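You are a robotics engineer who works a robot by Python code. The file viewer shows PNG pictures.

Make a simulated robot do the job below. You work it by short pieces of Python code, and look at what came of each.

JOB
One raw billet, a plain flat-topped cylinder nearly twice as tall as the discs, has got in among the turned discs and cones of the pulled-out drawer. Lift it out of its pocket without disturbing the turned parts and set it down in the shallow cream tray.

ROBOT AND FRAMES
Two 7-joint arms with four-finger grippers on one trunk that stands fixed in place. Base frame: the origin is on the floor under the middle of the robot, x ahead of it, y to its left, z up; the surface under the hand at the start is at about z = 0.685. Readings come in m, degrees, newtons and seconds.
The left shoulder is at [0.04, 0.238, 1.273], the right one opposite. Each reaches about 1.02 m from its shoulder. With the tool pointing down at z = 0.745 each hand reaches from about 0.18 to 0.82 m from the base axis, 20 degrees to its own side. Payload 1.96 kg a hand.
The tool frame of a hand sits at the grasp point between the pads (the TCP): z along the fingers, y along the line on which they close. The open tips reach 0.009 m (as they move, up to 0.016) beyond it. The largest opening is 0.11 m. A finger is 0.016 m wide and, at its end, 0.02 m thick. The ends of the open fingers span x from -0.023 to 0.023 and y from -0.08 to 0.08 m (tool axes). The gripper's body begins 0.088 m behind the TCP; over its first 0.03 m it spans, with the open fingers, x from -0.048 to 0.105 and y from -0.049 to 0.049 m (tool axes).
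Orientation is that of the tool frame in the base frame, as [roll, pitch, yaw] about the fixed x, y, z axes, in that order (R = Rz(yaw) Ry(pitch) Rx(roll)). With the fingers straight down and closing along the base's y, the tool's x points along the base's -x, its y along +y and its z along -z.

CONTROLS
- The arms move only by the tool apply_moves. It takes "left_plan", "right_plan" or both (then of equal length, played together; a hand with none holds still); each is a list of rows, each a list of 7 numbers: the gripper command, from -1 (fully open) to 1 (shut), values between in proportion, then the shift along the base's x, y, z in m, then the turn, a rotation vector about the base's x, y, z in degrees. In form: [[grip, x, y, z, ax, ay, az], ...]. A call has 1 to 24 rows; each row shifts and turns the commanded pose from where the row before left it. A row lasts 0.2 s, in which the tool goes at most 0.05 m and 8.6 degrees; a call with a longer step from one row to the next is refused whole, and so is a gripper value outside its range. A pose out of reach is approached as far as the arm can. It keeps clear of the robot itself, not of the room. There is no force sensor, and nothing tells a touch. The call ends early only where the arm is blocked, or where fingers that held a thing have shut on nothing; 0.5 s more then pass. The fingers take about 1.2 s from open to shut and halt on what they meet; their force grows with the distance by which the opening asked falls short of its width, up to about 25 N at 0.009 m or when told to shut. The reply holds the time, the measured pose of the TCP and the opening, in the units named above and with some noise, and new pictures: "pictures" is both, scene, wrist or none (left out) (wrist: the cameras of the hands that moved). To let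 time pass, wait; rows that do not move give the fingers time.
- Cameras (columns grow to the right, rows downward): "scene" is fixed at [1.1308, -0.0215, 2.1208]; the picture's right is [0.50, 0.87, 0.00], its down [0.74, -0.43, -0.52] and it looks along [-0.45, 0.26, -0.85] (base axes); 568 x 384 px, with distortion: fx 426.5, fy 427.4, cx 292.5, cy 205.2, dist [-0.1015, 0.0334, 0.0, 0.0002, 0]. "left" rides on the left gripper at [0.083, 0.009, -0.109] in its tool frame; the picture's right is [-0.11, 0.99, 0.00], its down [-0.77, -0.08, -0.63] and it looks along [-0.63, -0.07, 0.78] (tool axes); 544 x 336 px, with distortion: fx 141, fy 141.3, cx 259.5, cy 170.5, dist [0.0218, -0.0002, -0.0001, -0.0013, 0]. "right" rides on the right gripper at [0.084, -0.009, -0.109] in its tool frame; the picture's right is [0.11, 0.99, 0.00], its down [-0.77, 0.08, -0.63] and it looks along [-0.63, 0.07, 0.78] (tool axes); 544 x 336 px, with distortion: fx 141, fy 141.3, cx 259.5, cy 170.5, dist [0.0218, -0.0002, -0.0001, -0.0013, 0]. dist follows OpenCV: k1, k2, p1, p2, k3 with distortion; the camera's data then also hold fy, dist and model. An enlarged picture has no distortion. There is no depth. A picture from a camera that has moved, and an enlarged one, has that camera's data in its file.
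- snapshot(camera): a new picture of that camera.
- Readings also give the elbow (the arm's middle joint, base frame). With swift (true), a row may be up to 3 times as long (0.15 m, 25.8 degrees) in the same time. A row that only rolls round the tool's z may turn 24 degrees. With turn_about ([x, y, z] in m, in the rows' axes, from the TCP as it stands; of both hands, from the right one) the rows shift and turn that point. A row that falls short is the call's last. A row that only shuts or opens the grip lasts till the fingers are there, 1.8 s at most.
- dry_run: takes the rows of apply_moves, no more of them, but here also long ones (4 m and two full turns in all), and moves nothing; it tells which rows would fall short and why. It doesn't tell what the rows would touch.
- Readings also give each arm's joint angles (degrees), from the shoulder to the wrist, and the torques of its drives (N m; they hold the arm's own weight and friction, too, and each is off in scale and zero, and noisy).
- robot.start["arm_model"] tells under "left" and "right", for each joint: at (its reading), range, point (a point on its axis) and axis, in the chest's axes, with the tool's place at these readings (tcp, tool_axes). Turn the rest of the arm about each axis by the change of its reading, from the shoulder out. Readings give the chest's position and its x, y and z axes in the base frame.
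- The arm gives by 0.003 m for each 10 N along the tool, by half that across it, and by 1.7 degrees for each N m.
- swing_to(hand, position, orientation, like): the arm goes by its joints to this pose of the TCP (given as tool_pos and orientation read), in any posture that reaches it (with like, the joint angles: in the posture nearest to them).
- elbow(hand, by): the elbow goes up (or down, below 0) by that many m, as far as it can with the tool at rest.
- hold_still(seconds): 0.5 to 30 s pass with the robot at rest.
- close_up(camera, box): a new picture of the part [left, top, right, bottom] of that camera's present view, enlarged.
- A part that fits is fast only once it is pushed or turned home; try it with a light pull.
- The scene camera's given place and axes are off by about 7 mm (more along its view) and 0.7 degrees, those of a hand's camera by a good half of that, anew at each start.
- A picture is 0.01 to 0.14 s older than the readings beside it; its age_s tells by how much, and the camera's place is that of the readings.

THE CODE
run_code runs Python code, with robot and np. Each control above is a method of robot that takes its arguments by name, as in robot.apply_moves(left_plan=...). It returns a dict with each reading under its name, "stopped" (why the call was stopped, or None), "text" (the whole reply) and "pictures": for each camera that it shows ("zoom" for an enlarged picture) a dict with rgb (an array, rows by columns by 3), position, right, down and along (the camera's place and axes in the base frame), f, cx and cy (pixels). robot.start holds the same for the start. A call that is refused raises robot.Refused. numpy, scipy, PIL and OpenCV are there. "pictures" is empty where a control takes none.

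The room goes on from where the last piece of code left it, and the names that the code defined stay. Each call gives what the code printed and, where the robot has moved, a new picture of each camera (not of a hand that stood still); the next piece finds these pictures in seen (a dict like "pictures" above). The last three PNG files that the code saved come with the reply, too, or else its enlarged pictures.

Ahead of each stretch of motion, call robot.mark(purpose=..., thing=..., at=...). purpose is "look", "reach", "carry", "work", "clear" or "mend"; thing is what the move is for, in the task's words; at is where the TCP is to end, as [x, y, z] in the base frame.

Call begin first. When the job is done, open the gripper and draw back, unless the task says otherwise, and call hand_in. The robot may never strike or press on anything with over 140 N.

Request:
begin()

```text
The code runs in /workdir/runs/start0.
clock: 0.0
left_tool_pos: [0.3129, 0.1893, 1.392]
left_orientation: [-179.9, 0.0, -176.2]
left_finger_gap: 0.1101
left_joint angles: [129.3, 42.4, -73.7, 122.6, -90.3, 134.4, -134.1]
left_joint torques: [17.09, -5.93, 6.88, -7.76, -0.11, 0.09, -0.13]
left_elbow: [0.304, 0.5125, 1.4986]
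right_tool_pos: [0.3505, -0.1012, 1.4502]
right_orientation: [179.9, -0.1, -176.6]
right_finger_gap: 0.1097
right_joint angles: [133.8, 28.9, -78.0, 106.5, -92.2, 135.3, -144.7]
right_joint torques: [19.64, -1.93, 9.93, -5.7, -0.25, -0.18, -0.04]
right_elbow: [0.3268, -0.4258, 1.5575]
chest position: [-0.0005, -0.0007, 1.2737]
chest axes: [[1.0, 0.0, 0.0], [0.0, 1.0, 0.0], [0.0, 0.0, 1.0]]
at 0 s; pictures: scene, right, left
```

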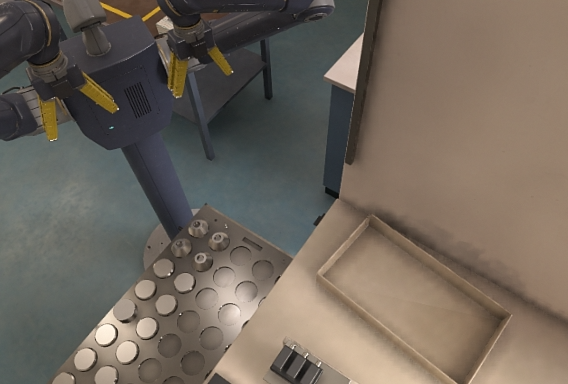

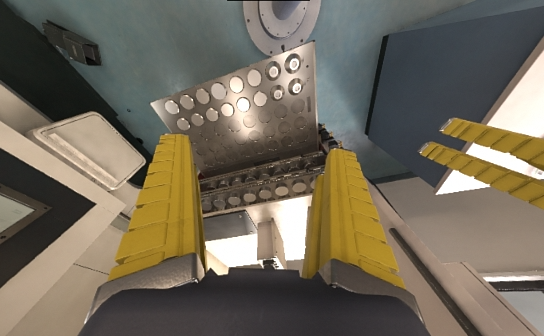

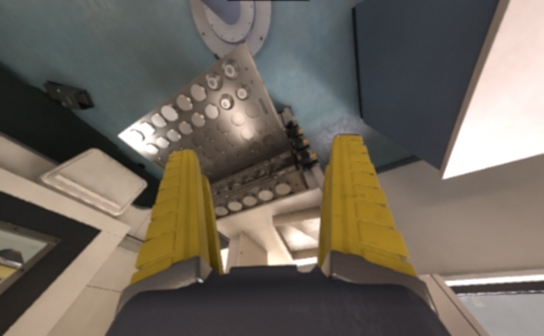

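```python
print(robot.start.keys())
for k,v in robot.start['pictures'].items():
    print(k,{a:b for a,b in v.items() if a!='rgb'})
print(robot.start['arm_model'])
from PIL import Image
z1=robot.close_up(camera='scene',box=[40,190,300,384])
z2=robot.close_up(camera='right',box=[140,30,340,190])
z3=robot.close_up(camera='scene',box=[0,0,568,384])
for z in (z1,z2,z3):
    print(z['text'], {a:(b if a!='rgb' else b.shape) for a,b in z['pictures']['zoom'].items()})
```

```text
dict_keys(['stopped', 'text', 'clock', 'left_tool_pos', 'left_orientation', 'left_finger_gap', 'left_joint angles', 'left_joint torques', 'left_elbow', 'right_tool_pos', 'right_orientation', 'right_finger_gap', 'right_joint angles', 'right_joint torques', 'right_elbow', 'chest position', 'chest axes', 'pictures', 'arm_model'])
scene {'position': array([ 1.1308, -0.0215,  2.1208]), 'right': array([0.4993, 0.8664, 0.    ]), 'down': array([ 0.7405, -0.4267, -0.5193]), 'along': array([-0.4499,  0.2593, -0.8546]), 'f': 426.5, 'cx': 292.5, 'cy': 205.2, 'fy': 427.4, 'dist': array([-0.1015,  0.0334,  0.    ,  0.0002,  0.    ]), 'model': 'radial', 'age_s': 0.044}
right {'position': array([ 0.2684, -0.1161,  1.5603]), 'right': array([-0.1678,  0.9858,  0.0031]), 'down': array([0.7672, 0.1286, 0.6283]), 'along': array([ 0.619 ,  0.1078, -0.778 ]), 'f': 141.0, 'cx': 259.5, 'cy': 170.5, 'fy': 141.3, 'dist': array([ 0.0218, -0.0002, -0.0001, -0.0013,  0.    ]), 'model': 'radial', 'age_s': 0.024}
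left {'position': array([0.2272, 0.1922, 1.5015]), 'right': array([ 4.39e-02,  9.99e-01, -9.00e-04]), 'down': array([ 0.7761, -0.0336,  0.6297]), 'along': array([ 0.6291, -0.0284, -0.7768]), 'f': 141.0, 'cx': 259.5, 'cy': 170.5, 'fy': 141.3, 'dist': array([ 0.0218, -0.0002, -0.0001, -0.0013,  0.    ]), 'model': 'radial', 'age_s': 0.049}
{'left': {'at': [129.32, 42.35, -73.7, 122.56, -90.33, 134.42, -134.13], 'range': [[-66.0, 170.0], [-23.0, 147.0], [-147.0, 147.0], [2.0, 144.0], [-164.0, 164.0], [-164.0, 164.0], [-172.0, 172.0]], 'point': [[0.04, 0.1611, 0.0], [0.04, 0.2383, 0.0], [0.1159, 0.3278, 0.0622], [0.3036, 0.513, 0.228], [0.3214, 0.4136, 0.2825], [0.3129, 0.1893, 0.3471], [0.3129, 0.1892, 0.2921]], 'axis': [[0.0, -1.0, 0.0], [-0.6337, 0.0, 0.7736], [-0.5717, -0.6737, -0.4683], [0.7545, -0.2074, -0.6227], [0.036, 0.9604, -0.2763], [0.5817, 0.6425, 0.4988], [0.0005, 0.0017, 1.0]], 'slides': [False, False, False, False, False, False, False], 'tcp': [0.3128, 0.1889, 0.1192], 'tool_axes': [[-0.9979, -0.0643, 0.0006], [-0.0643, 0.9979, -0.0016], [-0.0005, -0.0017, -1.0]]}, 'right': {'at': [133.79, 28.86, -78.0, 106.51, -92.17, 135.31, -144.66], 'range': [[-66.0, 170.0], [-23.0, 147.0], [-147.0, 147.0], [2.0, 144.0], [-164.0, 164.0], [-164.0, 164.0], [-172.0, 172.0]], 'point': [[0.04, -0.1611, 0.0], [0.04, -0.2383, 0.0], [0.1239, -0.3024, 0.0805], [0.3263, -0.4236, 0.2839], [0.3492, -0.3255, 0.339], [0.3513, -0.1016, 0.4055], [0.3513, -0.1015, 0.3505]], 'axis': [[0.0, -1.0, 0.0], [0.692, 0.0, -0.7219], [0.6323, -0.4827, 0.606], [-0.7493, -0.1821, 0.6367], [0.0091, 0.9585, 0.285], [-0.5438, 0.6752, -0.4984], [-0.0006, 0.0021, -1.0]], 'slides': [False, False, False, False, False, False, False], 'tcp': [0.3512, -0.1011, 0.1777], 'tool_axes': [[-0.9981, -0.0617, 0.0005],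 [-0.0617, 0.9981, 0.0021], [-0.0006, 0.0021, -1.0]]}}
1.89 times; it has an f, cx and cy of its own {'position': array([ 1.1308, -0.0215,  2.1208]), 'right': array([0.4993, 0.8664, 0.    ]), 'down': array([ 0.7405, -0.4267, -0.5193]), 'along': array([-0.4499,  0.2593, -0.8546]), 'f': 804.0, 'cx': 526.7, 'cy': 29.6, 'age_s': 0.044, 'rgb': (383, 568, 3)}
2.12 times; it has an f, cx and cy of its own {'position': array([ 0.2684, -0.1161,  1.5603]), 'right': array([-0.1678,  0.9858,  0.0031]), 'down': array([0.7672, 0.1286, 0.6283]), 'along': array([ 0.619 ,  0.1078, -0.778 ]), 'f': 299.5, 'cx': 311.4, 'cy': 291.4, 'age_s': 0.024, 'rgb': (333, 544, 3)}
0.94 times; it has an f, cx and cy of its own {'position': array([ 1.1308, -0.0215,  2.1208]), 'right': array([0.4993, 0.8664, 0.    ]), 'down': array([ 0.7405, -0.4267, -0.5193]), 'along': array([-0.4499,  0.2593, -0.8546]), 'f': 401.4, 'cx': 293.1, 'cy': 204.9, 'age_s': 0.044, 'rgb': (383, 568, 3)}
at 0 s; pictures: 002_zoom.png, 003_zoom.png, 004_zoom.png
```

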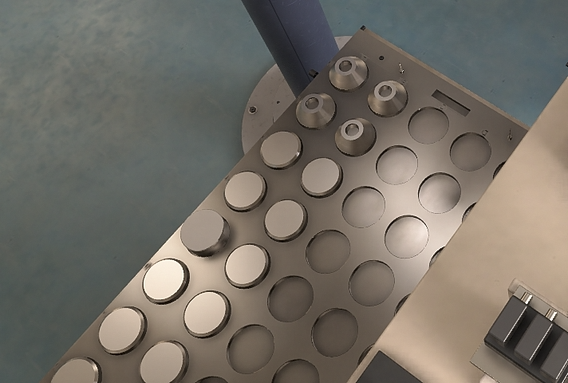

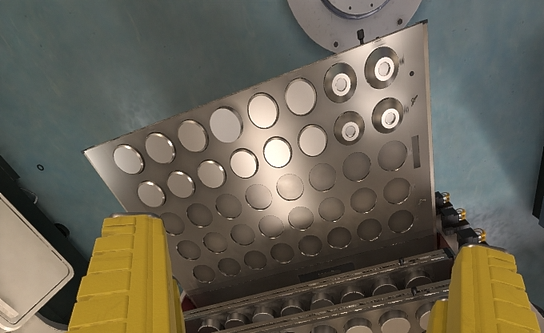

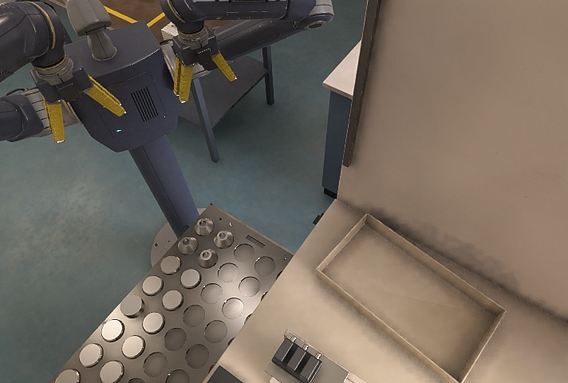

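```python
Z={}
Z['s_b']=robot.close_up(camera='scene',box=[80,275,175,339])['pictures']['zoom']
Z['r_t']=robot.close_up(camera='right',box=[0,90,180,210])['pictures']['zoom']
Z['s_t']=robot.close_up(camera='scene',box=[280,190,568,384])['pictures']['zoom']
```

```text
at 0 s; pictures: 005_zoom.png, 006_zoom.png, 007_zoom.png
```

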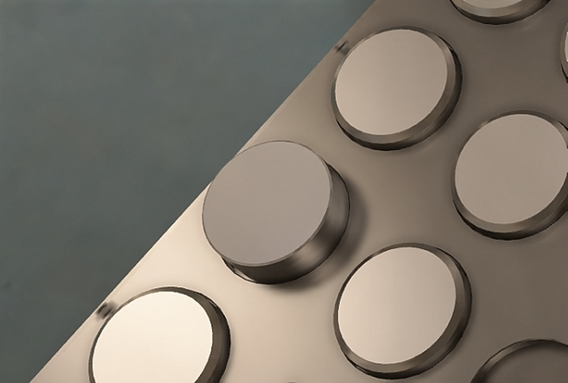

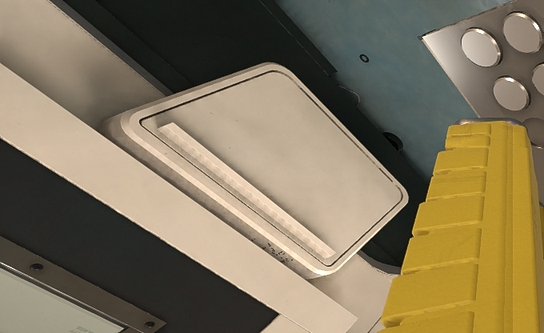

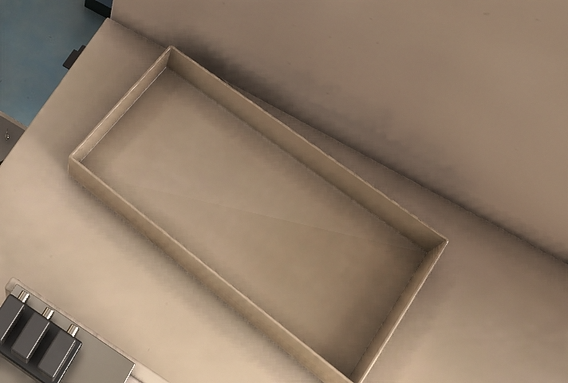

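```python
Z['r_b']=robot.close_up(camera='right',box=[175,65,265,121])['pictures']['zoom']
Z['l_b']=robot.close_up(camera='left',box=[125,80,215,136])['pictures']['zoom']
Z['l_t']=robot.close_up(camera='left',box=[0,130,180,250])['pictures']['zoom']
```

```text
at 0 s; pictures: 008_zoom.png, 009_zoom.png, 010_zoom.png
```

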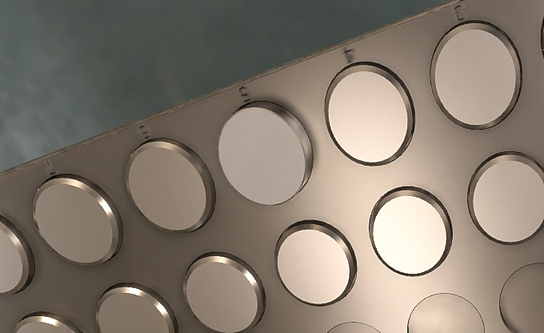

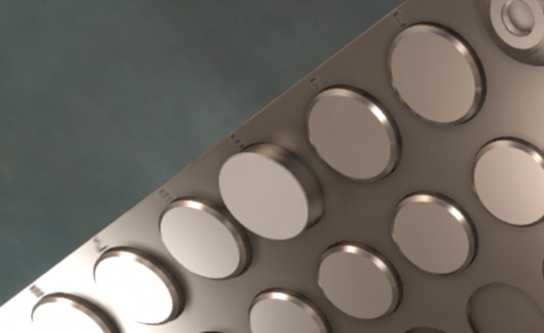

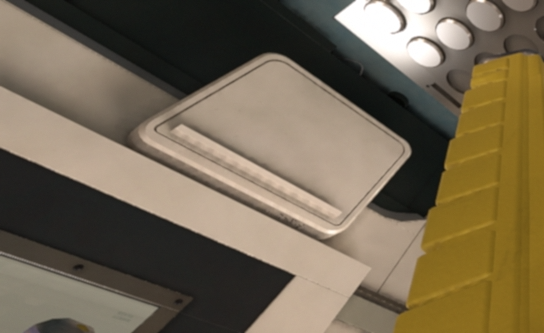

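```python
import cv2
def ray(c,u,v):
    if 'dist' in c:
        K=np.array([[c['f'],0,c['cx']],[0,c.get('fy',c['f']),c['cy']],[0,0,1]])
        x,y=cv2.undistortPoints(np.array([[[u,v]]],float),K,np.array(c['dist']))[0,0]
    else:
        x,y=(u-c['cx'])/c['f'],(v-c['cy'])/c['f']
    d=np.array(c['along'])+x*np.array(c['right'])+y*np.array(c['down'])
    return np.array(c['position']),d/np.linalg.norm(d)
def tri(obs):
    A=np.zeros((3,3));b=np.zeros(3);R=[]
    for c,u,v in obs:
        o,d=ray(c,u,v);M=np.eye(3)-np.outer(d,d);A+=M;b+=M@o;R.append((o,M))
    p=np.linalg.solve(A,b)
    return p.round(4),[round(float(np.linalg.norm(M@(p-o))),4) for o,M in R]
def onz(c,u,v,z):
    o,d=ray(c,u,v);return (o+d*(z-o[2])/d[2])
def proj(c,p):
    q=np.array(p)-c['position'];x,y,z=q@c['right'],q@c['down'],q@c['along']
    x/=z;y/=z
    if 'dist' in c:
        k1,k2,p1,p2,k3=c['dist'];r2=x*x+y*y;s=1+k1*r2+k2*r2*r2
        x,y=x*s+2*p1*x*y+p2*(r2+2*x*x),y*s+p1*(r2+2*y*y)+2*p2*x*y
    return np.array([c['cx']+c['f']*x,c['cy']+c.get('fy',c['f'])*y])
print('billet',tri([(Z['s_b'],267,203),(Z['r_b'],262,156),(Z['l_b'],264,196)]))
print('billet hands',tri([(Z['r_b'],262,156),(Z['l_b'],264,196)]))
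print('d4',tri([(Z['s_b'],392,82),(Z['r_b'],368,117),(Z['l_b'],349,138)]))
print('d6',tri([(Z['s_b'],153,349),(Z['r_b'],168,190),(Z['l_b'],200,243)]))
print('d5b',tri([(Z['s_b'],398,305),(Z['r_b'],314,266),(Z['l_b'],357,285)]))
print('d4b',tri([(Z['s_b'],512,169),(Z['r_b'],410,234),(Z['l_b'],431,238)]))
S0=robot.start['pictures']
Image.fromarray(S0['right']['rgb']).resize((1632,1008),Image.LANCZOS).save('a.png')
Image.fromarray(S0['left']['rgb']).resize((1632,1008),Image.LANCZOS).save('b.png')
Image.fromarray(S0['scene']['rgb']).resize((1704,1152),Image.LANCZOS).save('c.png')
```

```text
billet (array([ 0.4543, -0.3071,  0.6995]), [0.002, 0.0023, 0.0033])
billet hands (array([ 0.45  , -0.3017,  0.7141]), [0.0002, 0.0002])
d4 (array([ 0.4112, -0.2175,  0.6843]), [0.002, 0.0032, 0.0033])
d6 (array([ 0.4994, -0.3961,  0.6869]), [0.0025, 0.0019, 0.0039])
d5b (array([ 0.5469, -0.2612,  0.6855]), [0.0015, 0.0029, 0.003])
d4b (array([ 0.5025, -0.1716,  0.6862]), [0.0018, 0.004, 0.0032])
at 0 s; pictures: a.png, b.png, c.png
```

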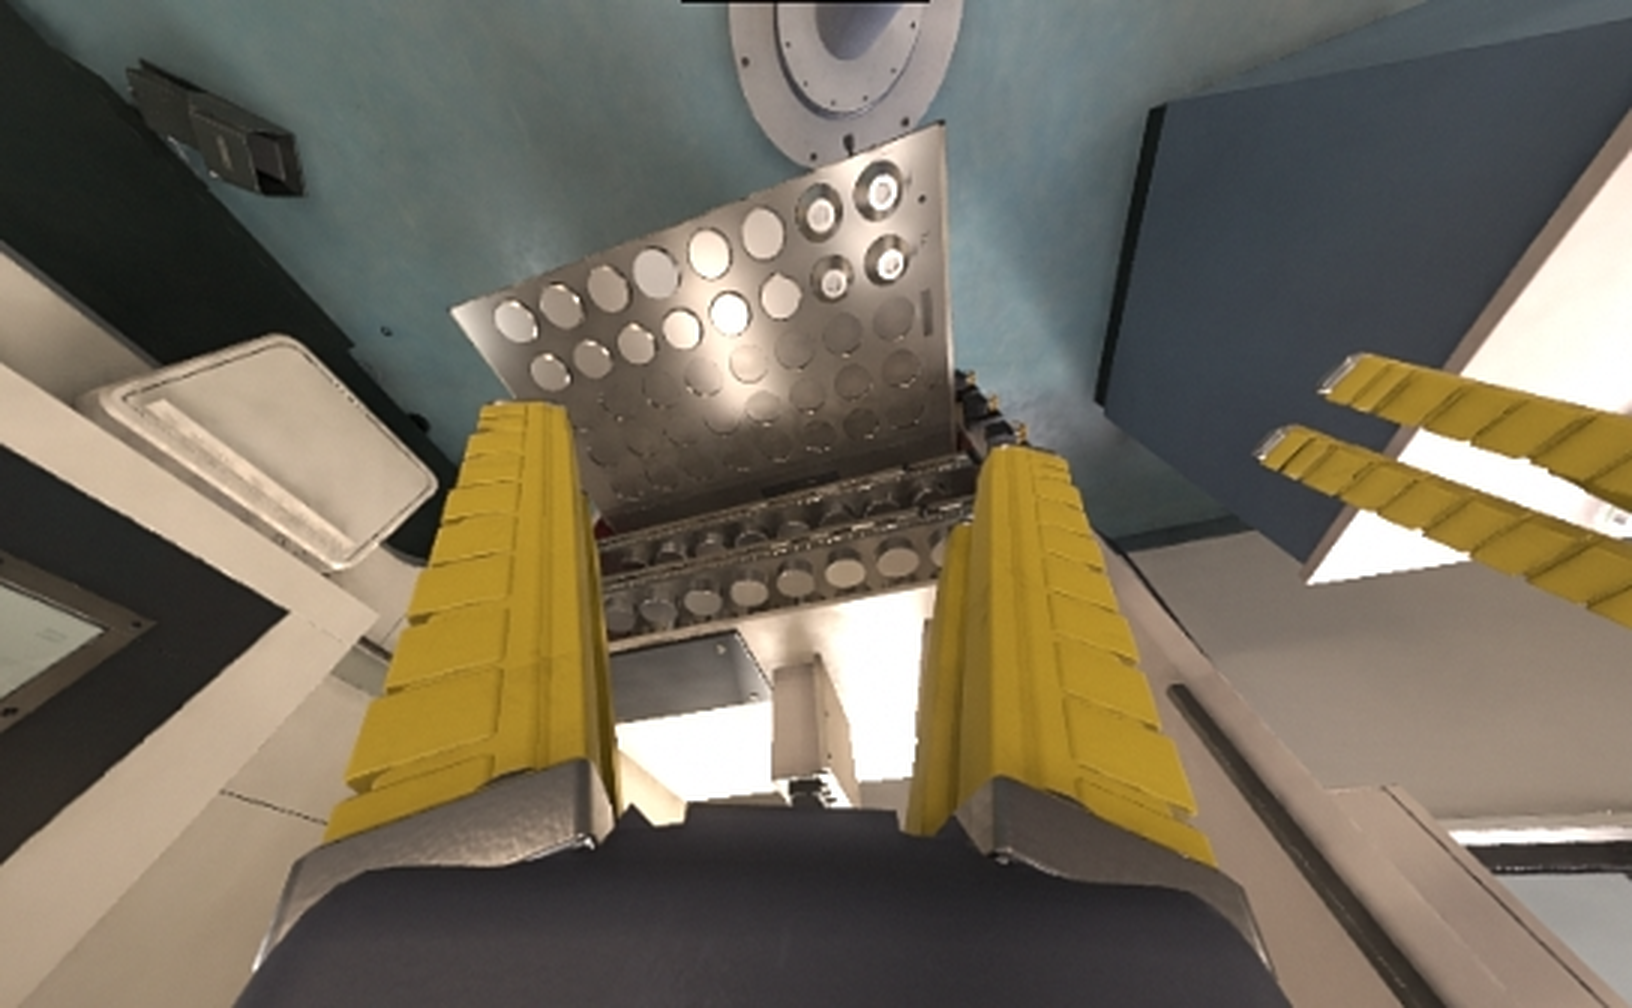

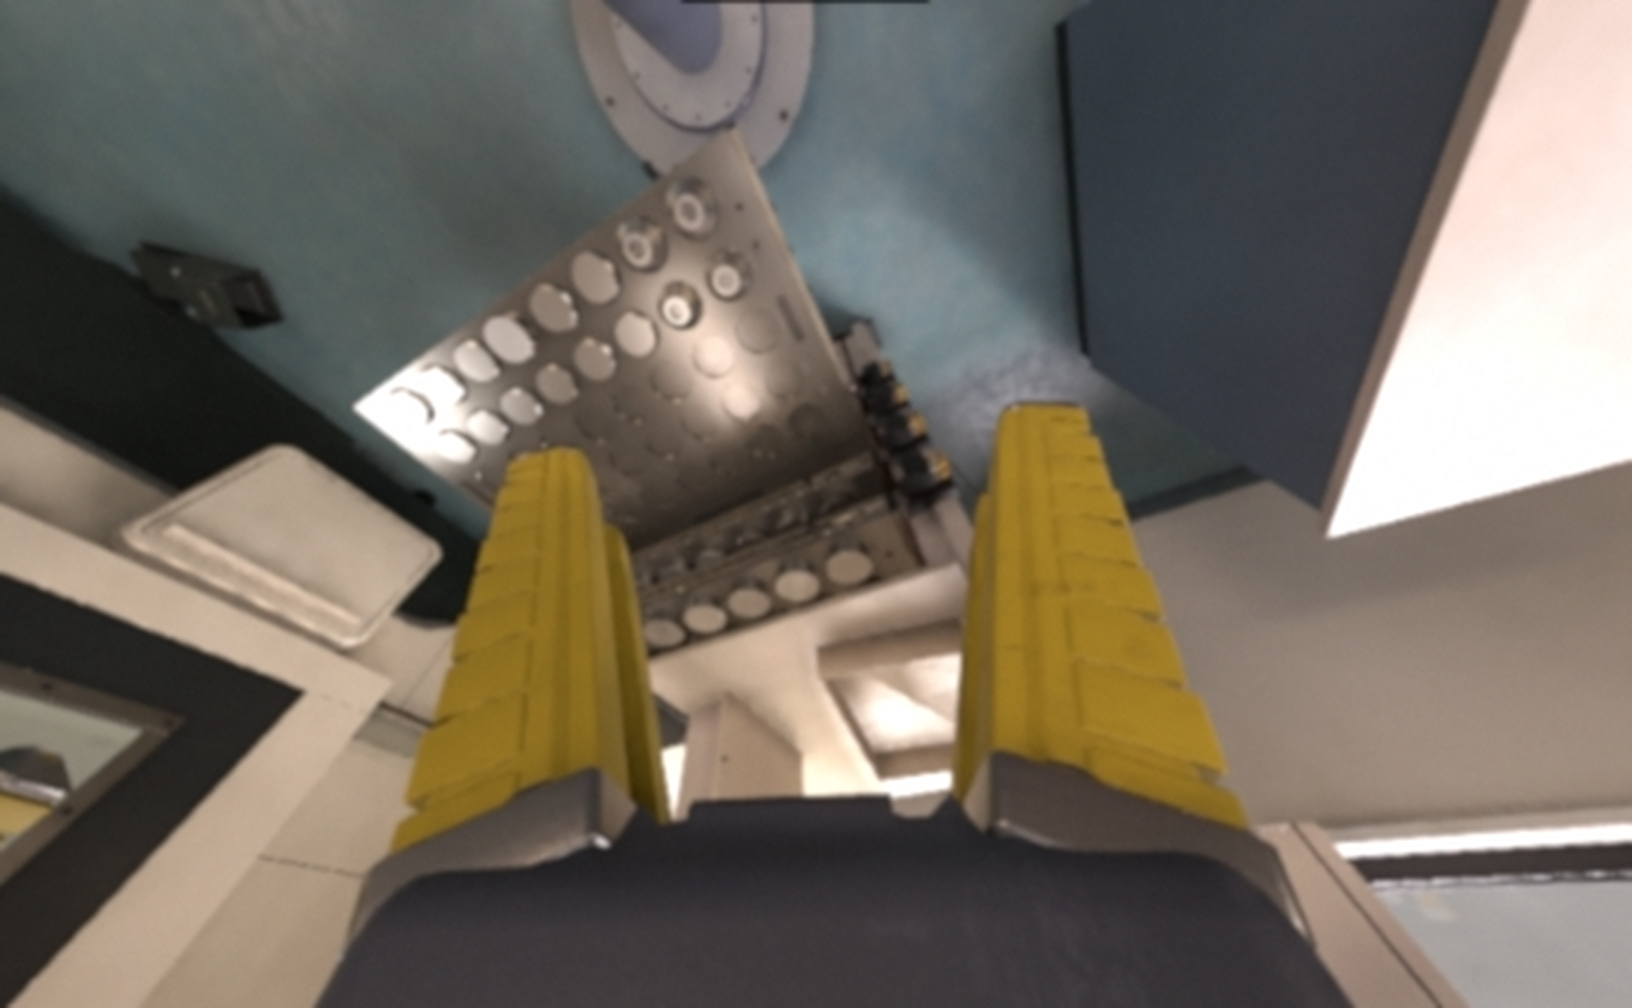

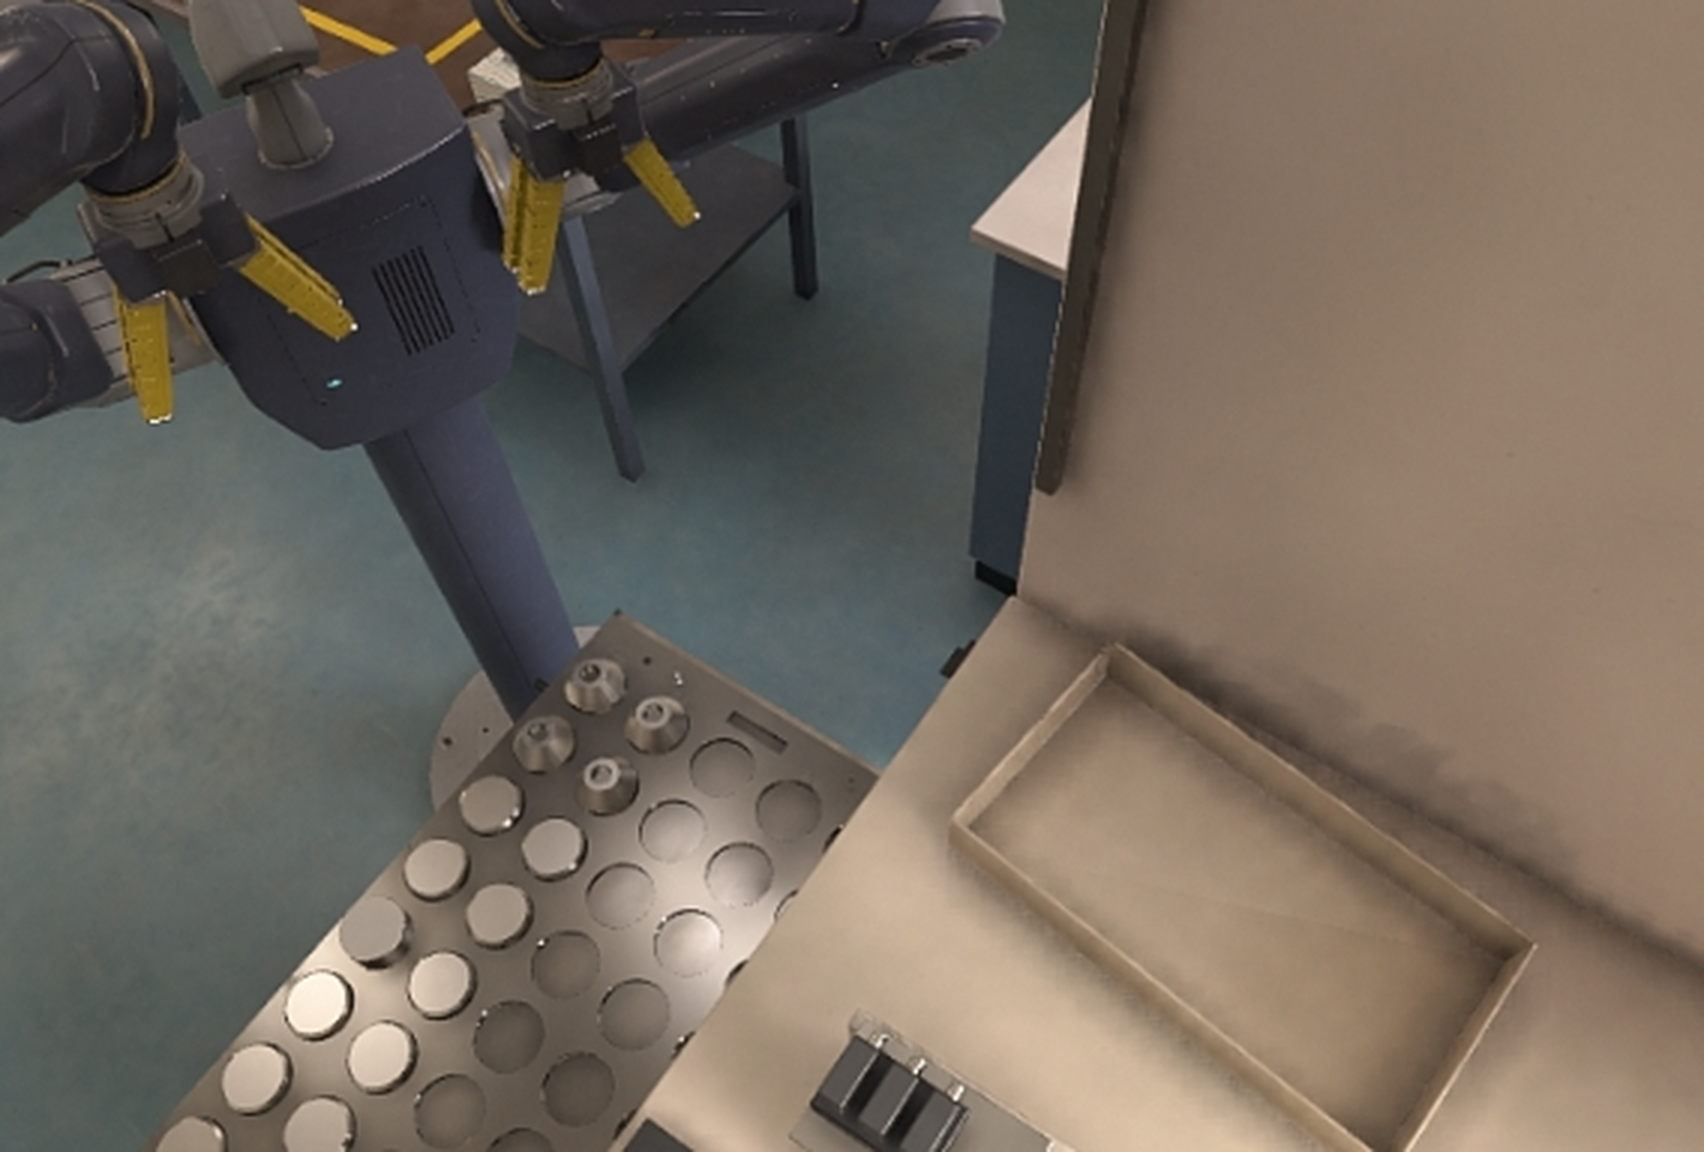

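```python
Z['l_tr']=robot.close_up(camera='left',box=[205,170,365,275])['pictures']['zoom']
Z['r_tr']=robot.close_up(camera='right',box=[180,175,340,280])['pictures']['zoom']
Z['s_tr']=robot.close_up(camera='scene',box=[190,190,450,384])['pictures']['zoom']
for i,k in enumerate(['l_tr','r_tr','s_tr']):
    a=Z[k]['rgb'];Image.fromarray(a).resize((a.shape[1]*2,a.shape[0]*2),Image.LANCZOS).save(f'{k}.png')
```

```text
at 0 s; pictures: l_tr.png, r_tr.png, s_tr.png
```

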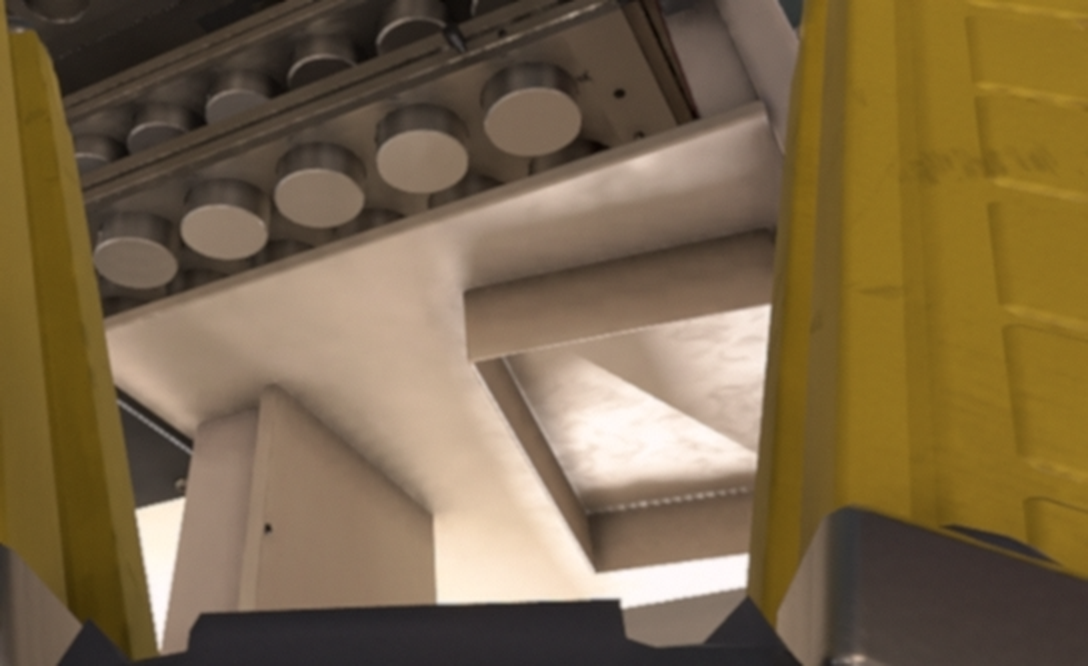

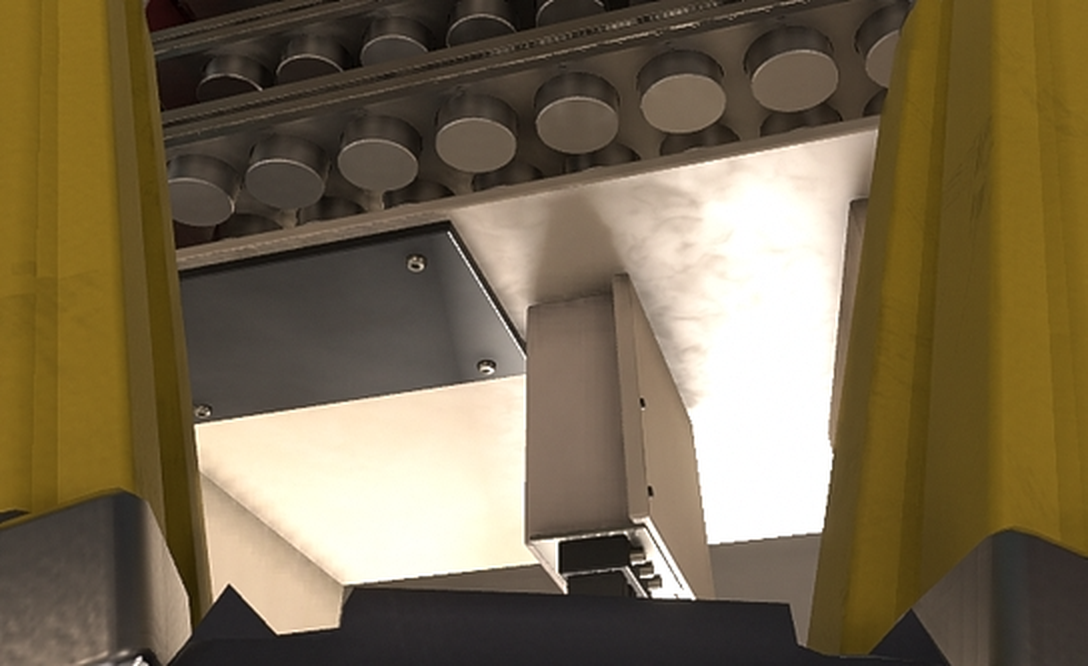

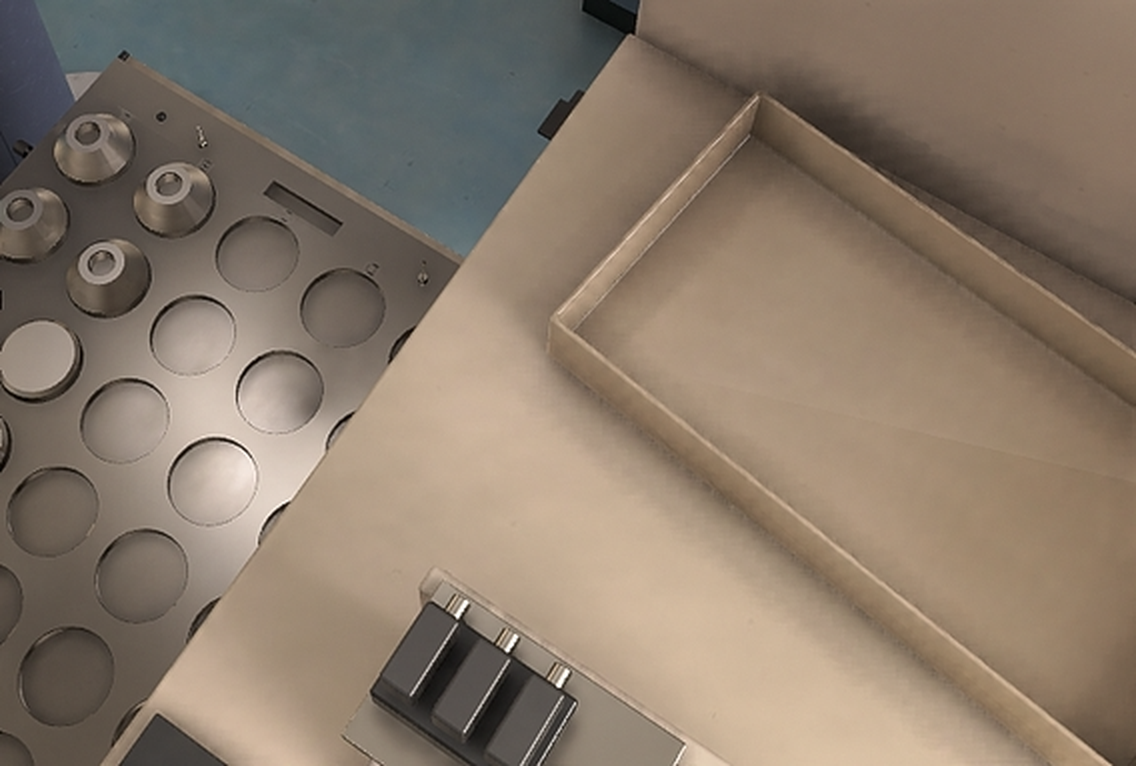

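```python
L,Rr,S=Z['l_tr'],Z['r_tr'],Z['s_tr']
print('rim nl',tri([(L,470/2,362/2),(S,552/2,320/2)]))
print('bot nl',tri([(L,465/2,292/2),(S,548/2,354/2)]))
print('rim fl',tri([(L,597/2,572/2),(Z['s_t'],357,385)]))
print('deck c',tri([(L,765/2,110/2),(S,628/2,35/2)]))
print('plate',tri([(Rr,449/2,230/2),(S,158/2,714/2)]))
print('post top',tri([(Rr,648/2,517/2),(S,441/2,570/2)]))
print('post top2',tri([(Rr,527/2,542/2),(S,343/2,735/2)]))
print('post bot',tri([(Rr,627/2,273/2),(L,274/2,386/2)]))
for z in (0.95,1.0,1.05):
    print(z,[onz(Z['s_t'],u,v,z).round(3) for u,v in [(70,158),(171,46),(448,241),(357,385)]])
```

```text
rim nl (array([0.8225, 0.2255, 1.1675]), [0.0016, 0.0016])
bot nl (array([0.8231, 0.2256, 1.1113]), [0.0019, 0.0019])
rim fl (array([1.2075, 0.3556, 1.1697]), [0.0005, 0.0005])
deck c (array([0.6409, 0.4072, 1.1073]), [0.0031, 0.0031])
plate (array([ 0.8992, -0.0846,  1.1184]), [0.0025, 0.0025])
post top (array([0.9499, 0.0757, 1.3033]), [0.0028, 0.0028])
post top2 (array([ 0.9943, -0.0026,  1.3088]), [0.0016, 0.0016])
post bot (array([0.9278, 0.0727, 1.1246]), [0.0011, 0.0011])
0.95 [array([0.753, 0.279, 0.95 ]), array([0.667, 0.534, 0.95 ]), array([1.144, 0.695, 0.95 ]), array([1.225, 0.443, 0.95 ])]
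1.0 [array([0.77 , 0.266, 1.   ]), array([0.686, 0.51 , 1.   ]), array([1.143, 0.664, 1.   ]), array([1.221, 0.424, 1.   ])]
1.05 [array([0.786, 0.254, 1.05 ]), array([0.706, 0.486, 1.05 ]), array([1.143, 0.633, 1.05 ]), array([1.217, 0.404, 1.05 ])]
at 0 s; pictures: none, as the robot has not moved
```

```python
print('rim',[onz(Z['s_t'],u,v,1.168).round(3) for u,v in [(70,158),(171,46),(448,241),(357,385)]])
print('bar low',tri([(S0['right'],1178/3,688/3),(S0['scene'],1048/3,490/3)]))
c=Z['s_b']
pts=np.array([onz(c,u,v,0.70) for u,v in [(203,216),(332,190),(280,141),(252,265)]]);print(pts.round(4),np.linalg.norm(pts[0]-pts[1]),np.linalg.norm(pts[2]-pts[3]))
Z['s_w']=robot.close_up(camera='scene',box=[230,0,568,230])['pictures']['zoom']
Z['r_w']=robot.close_up(camera='right',box=[300,160,544,336])['pictures']['zoom']
Z['l_w']=robot.close_up(camera='left',box=[270,130,544,336])['pictures']['zoom']
for i,k in enumerate(['s_w','r_w','l_w']):
    a=Z[k]['rgb'];Image.fromarray(a).resize((a.shape[1]*2,a.shape[0]*2),Image.LANCZOS).save(f'{k}.png')
```

```text
rim [array([0.824, 0.223, 1.168]), array([0.753, 0.43 , 1.168]), array([1.141, 0.561, 1.168]), array([1.208, 0.357, 1.168])]
bar low (array([0.6578, 0.4126, 1.2982]), [0.0077, 0.0077])
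[[ 0.4451 -0.3418  0.7   ]
 [ 0.4684 -0.2695  0.7   ]
 [ 0.4232 -0.2869  0.7   ]
 [ 0.4885 -0.3256  0.7   ]] 0.07601925242634343 0.07589401581924031
at 0 s; pictures: s_w.png, r_w.png, l_w.png
```

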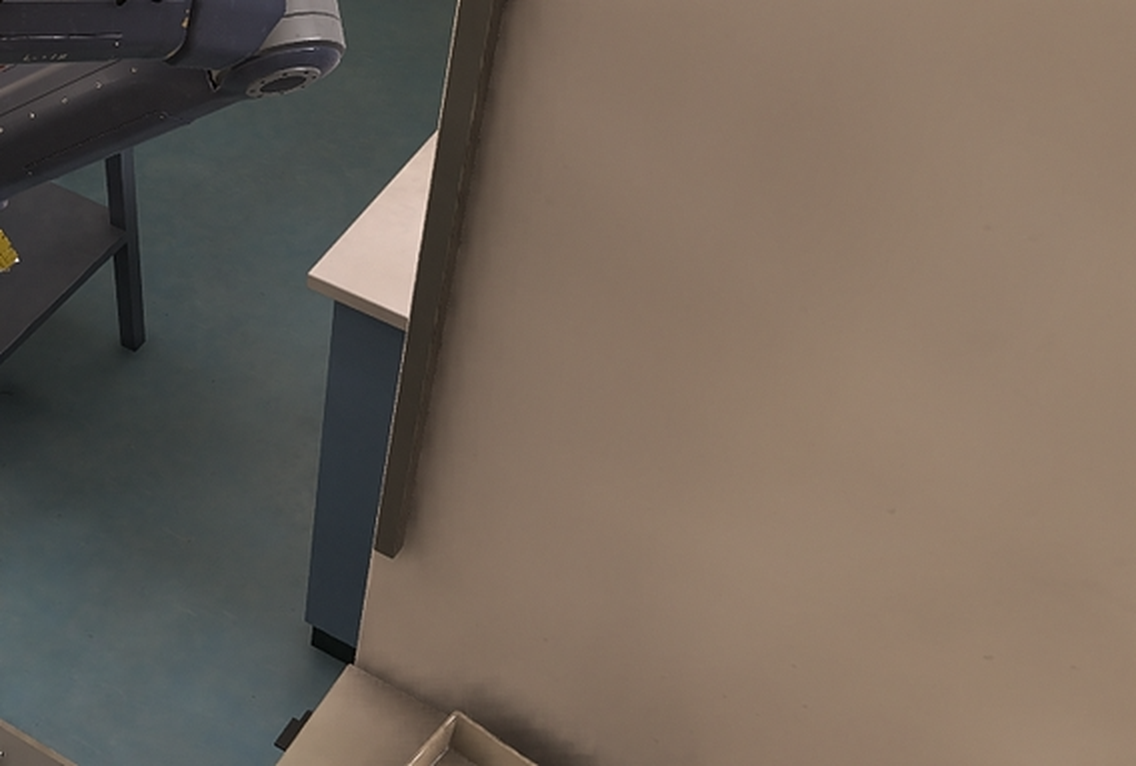

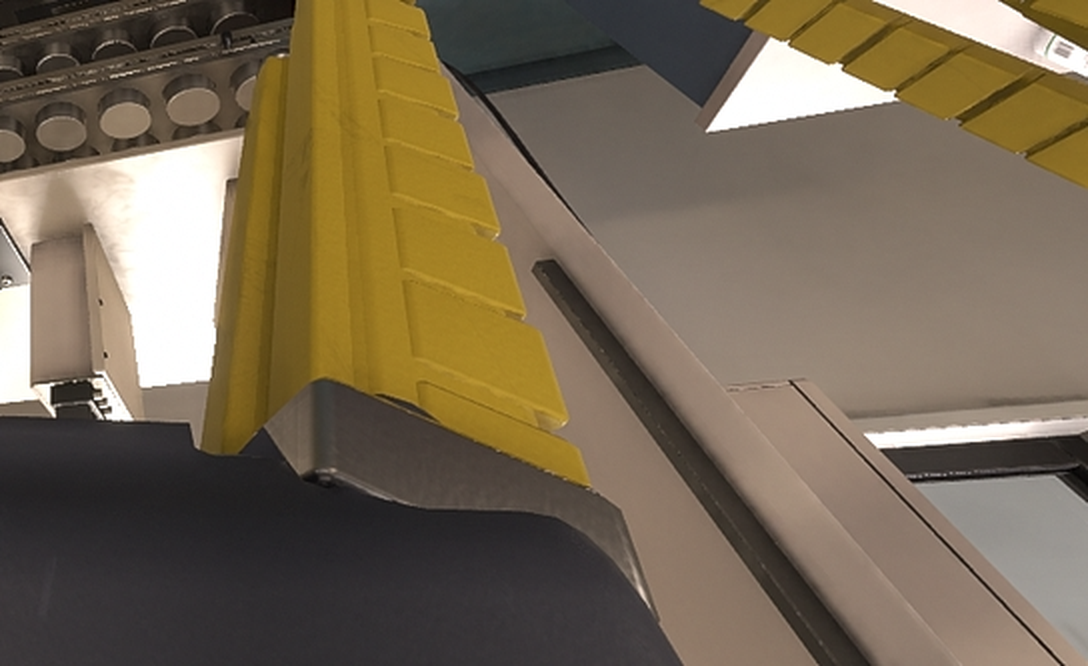

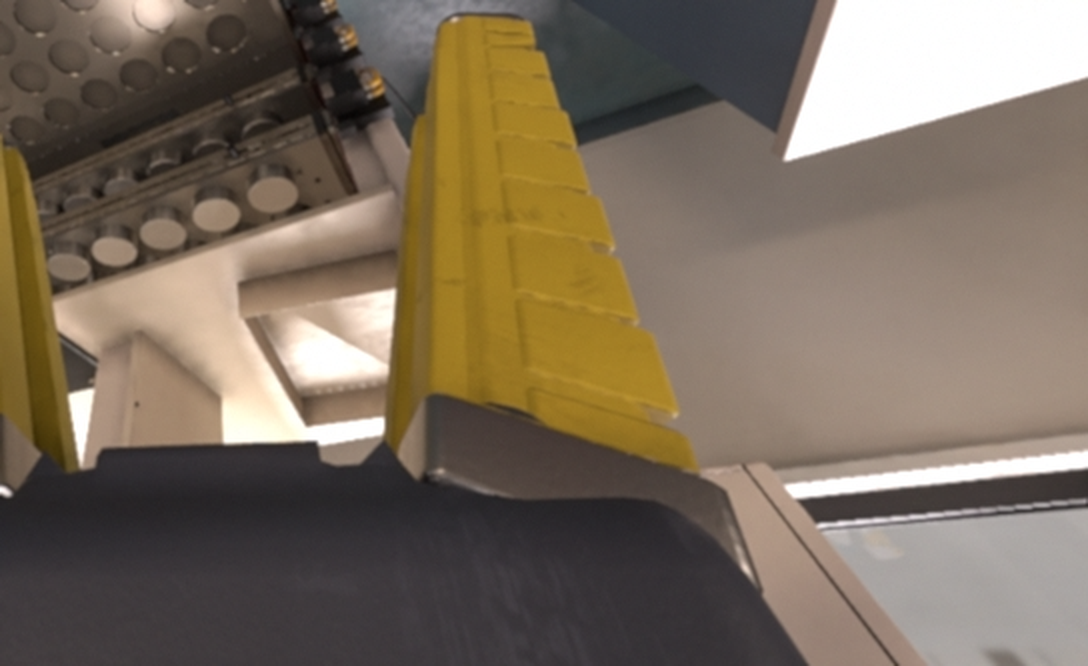

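```python
from scipy.spatial.transform import Rotation as Rot
Z['s_g']=robot.close_up(camera='scene',box=[15,50,150,150])['pictures']['zoom']
Z['s_g2']=robot.close_up(camera='scene',box=[140,10,275,110])['pictures']['zoom']
Z['r_g']=robot.close_up(camera='right',box=[400,100,544,220])['pictures']['zoom']
def Rtool(head,tilt):
    # fingers down, camera at the robot's side; heading = direction the fingers lean to
    R0=np.array([[-1,0,0],[0,1,0],[0,0,-1]],float)
    return Rot.from_euler('z',head,degrees=True)*Rot.from_euler('y',-tilt,degrees=True)*Rot.from_matrix(R0)
print(Rtool(0,15).as_matrix().round(3))
def pose(r,h='left'):
    return np.array(r[h+'_tool_pos']),Rot.from_euler('xyz',r[h+'_orientation'],degrees=True)
def rows_through(p,R,wps):
    out=[]
    for g,q,Q in wps:
        out.append([g,*(np.array(q)-p),*(Q*R.inv()).as_rotvec(degrees=True)]);p,R=np.array(q),Q
    return [[float(x) for x in r] for r in out]
p0,R0=pose(robot.start)
for t in (0,10,15,20):
    wps=[(-1,[0.43,-0.29,0.82],Rtool(-18.7,t)),(-1,[0.453,-0.305,0.70],Rtool(-18.7,t)),(-1,[0.453,-0.305,0.80],Rtool(-18.7,t)),(-1,[0.55,0.15,1.24],Rtool(0,t)),(-1,[0.865,0.325,1.24],Rtool(10,t)),(-1,[0.865,0.325,1.14],Rtool(10,t))]
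    r=robot.dry_run(left_plan=rows_through(p0,R0,wps));print(t,r['text'])
print(r.keys())
```

```text
[[-0.966  0.     0.259]
 [ 0.     1.     0.   ]
 [-0.259  0.    -0.966]]
0 left hand would fall short: row 2, 3, 5, 6 (row 2: the arm would meet the robot's body; short by 0.12 m and 0.0 degrees; no clear posture reaches the last pose from here; it does with the tool turned by [5.0, -30.0, 0.0] degrees about the base axes)
10 left hand would fall short: row 2, 3, 5, 6 (row 2: the arm would meet the robot's body; short by 0.082 m and 0.0 degrees; no clear posture reaches the last pose from here; it does with the tool turned by [24.0, -17.0, 4.0] degrees about the base axes)
15 left hand would fall short: row 2, 3, 5, 6 (row 2: the arm would meet the robot's body; short by 0.051 m and 0.0 degrees; another posture of the arm reaches the last pose)
20 left hand would fall short: row 2, 5, 6 (row 2: the arm would meet the robot's body; short by 0.039 m and 0.0 degrees; another posture of the arm reaches the last pose)
dict_keys(['stopped', 'text', 'left hand would fall short', 'pictures'])
at 0 s; pictures: scene, 017_zoom.png, 018_zoom.png, 019_zoom.png
```

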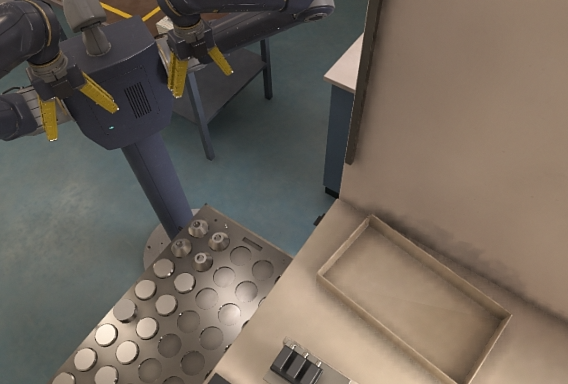

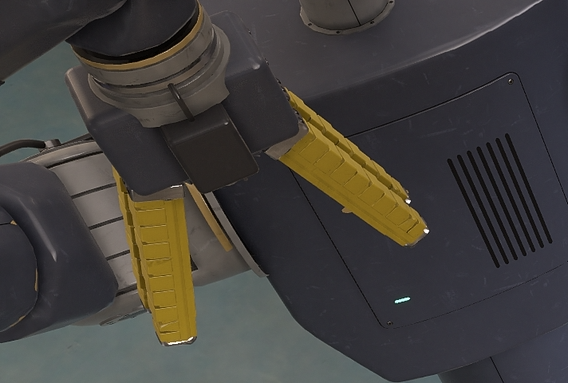

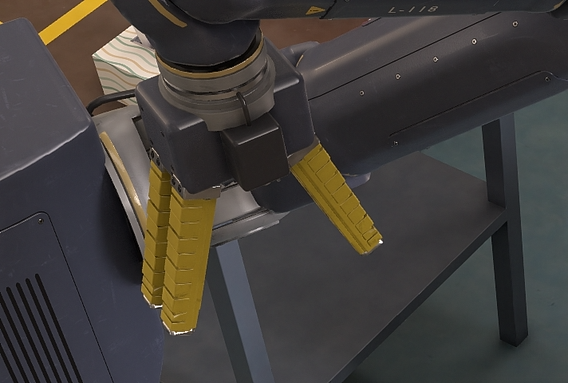

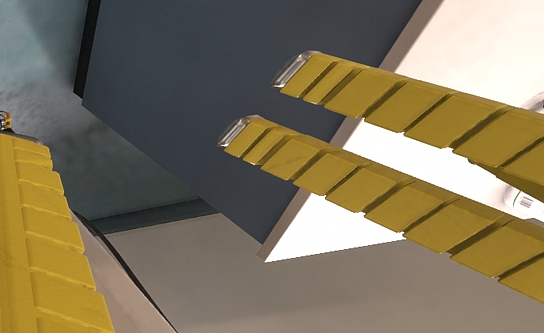

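```python
c=S0['left']
def totool(c,p,R,u,v,x=0.023):
    o,d=ray(c,u,v);o=R.inv().apply(o-p);d=R.inv().apply(d);return (o+d*(x-o[0])/d[0]).round(4)
for u,v in [(600,770),(995,755),(585,452),(1005,408),(512,460),(1085,408),(395,845),(1245,825)]:
    print((u,v),totool(c,p0,R0,u/3,v/3))
for head in (-18.7,-40,-52,-63.7,-85,-108.7):
  for t in (10,15,20,25,30):
    wps=[(-1,[0.43,-0.29,0.82],Rtool(head,t)),(-1,[0.453,-0.305,0.70],Rtool(head,t))]
    r=robot.dry_run(left_plan=rows_through(p0,R0,wps));print(head,t,r['text'])
```

```text
(600, 770) [ 0.023  -0.0235 -0.0858]
(995, 755) [ 0.023   0.0299 -0.0862]
(585, 452) [ 0.023  -0.0593  0.0056]
(1005, 408) [0.023  0.0688 0.007 ]
(512, 460) [ 0.023  -0.0825  0.0049]
(1085, 408) [0.023  0.0884 0.0021]
(395, 845) [ 0.023  -0.0477 -0.093 ]
(1245, 825) [ 0.023   0.0532 -0.0939]
-18.7 10 left hand would fall short: row 2 (row 2: the arm would meet the robot's body; short by 0.082 m and 0.0 degrees; no clear posture reaches the last pose from here; it does with the tool turned by [-14.0, 5.0, -3.0] degrees about the base axes)
-18.7 15 left hand would fall short: row 2 (row 2: the arm would meet the robot's body; short by 0.051 m and 0.0 degrees; no clear posture reaches the last pose from here; it does with the tool turned by [-14.0, 5.0, -4.0] degrees about the base axes)
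-18.7 20 left hand would fall short: row 2 (row 2: the arm would meet the robot's body; short by 0.039 m and 0.0 degrees; no clear posture reaches the last pose from here; it does with the tool turned by [-13.0, 5.0, -5.0] degrees about the base axes)
-18.7 25 left hand would fall short: row 2 (row 2: the arm would meet the robot's body; short by 0.041 m and 0.0 degrees; no clear posture reaches the last pose from here; it does with the tool turned by [-13.0, 4.0, -6.0] degrees about the base axes)
-18.7 30 left hand would fall short: row 2 (row 2: the arm would meet the robot's body; short by 0.06 m and 0.0 degrees; no clear posture reaches the last pose from here; it does with the tool turned by [-12.0, 4.0, -7.0] degrees about the base axes)
-40 10 left hand would fall short: row 2 (row 2: the arm would meet the robot's body; short by 0.05 m and 0.0 degrees; no clear posture reaches the last pose from here; it does with the tool turned by [-11.0, 10.0, -3.0] degrees about the base axes)
-40 15 left hand would fall short: row 2 (row 2: the arm would meet the robot's body; short by 0.019 m and 0.0 degrees; no clear posture reaches the last pose from here; it does with the tool turned by [-11.0, 9.0, -4.0] degrees about the base axes)
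-40 20 every row is in reach
-40 25 every row is in reach
-40 30 every row is in reach
-52 10 left hand would fall short: row 2 (row 2: the arm would meet the robot's body; short by 0.021 m and 0.0 degrees; no clear posture reaches the last pose from here; it does with the tool turned by [-12.0, -9.0, 0.0] degrees about the base axes)
-52 15 every row is in reach
-52 20 every row is in reach
-52 25 every row is in reach
-52 30 every row is in reach
-63.7 10 left hand would fall short: row 2 (row 2: the arm would meet the robot's body; short by 0.027 m and 0.0 degrees; no clear posture reaches the last pose from here; it does with the tool turned by [-5.0, -14.0, 2.0] degrees about the base axes)
-63.7 15 every row is in reach
-63.7 20 every row is in reach
-63.7 25 every row is in reach
-63.7 30 every row is in reach
-85 10 left hand would fall short: row 1, 2 (row 1: joint 2, 7 at its end (1 is at the shoulder); short by 0.021 m and 3.0 degrees; no clear posture reaches the last pose from here; it does with the tool turned by [-10.0, -11.0, 2.0] degrees about the base axes)
-85 15 left hand would fall short: row 2 (row 2: joint 2, 7 at its end (1 is at the shoulder); short by 0.093 m and 1.0 degrees; another posture of the arm reaches the last pose)
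-85 20 left hand would fall short: row 2 (row 2: joint 2, 7 at its end (1 is at the shoulder); short by 0.042 m and 0.0 degrees; another posture of the arm reaches the last pose)
-85 25 left hand would fall short: row 2 (row 2: the arm would meet the robot's body; short by 0.01 m and 0.0 degrees; another posture of the arm reaches the last pose)
-85 30 every row is in reach
-108.7 10 left hand would fall short: row 1, 2 (row 1: joint 7 at its end (1 is at the shoulder); short by 0.149 m and 22.0 degrees; no clear posture reaches the last pose from here; it does with the tool turned by [-5.0, -14.0, 3.0] degrees about the base axes)
-108.7 15 left hand would fall short: row 1, 2 (row 1: joint 7 at its end (1 is at the shoulder); short by 0.132 m and 20.0 degrees; another posture of the arm reaches the last pose)
-108.7 20 left hand would fall short: row 1, 2 (row 1: joint 7 at its end (1 is at the shoulder); short by 0.116 m and 17.0 degrees; another posture of the arm reaches the last pose)
-108.7 25 left hand would fall short: row 1, 2 (row 1: joint 7 at its end (1 is at the shoulder); short by 0.095 m and 14.0 degrees; another posture of the arm reaches the last pose)
-108.7 30 left hand would fall short: row 1, 2 (row 1: joint 7 at its end (1 is at the shoulder); short by 0.092 m and 14.0 degrees; another posture of the arm reaches the last pose)
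at 0 s; pictures: scene
```

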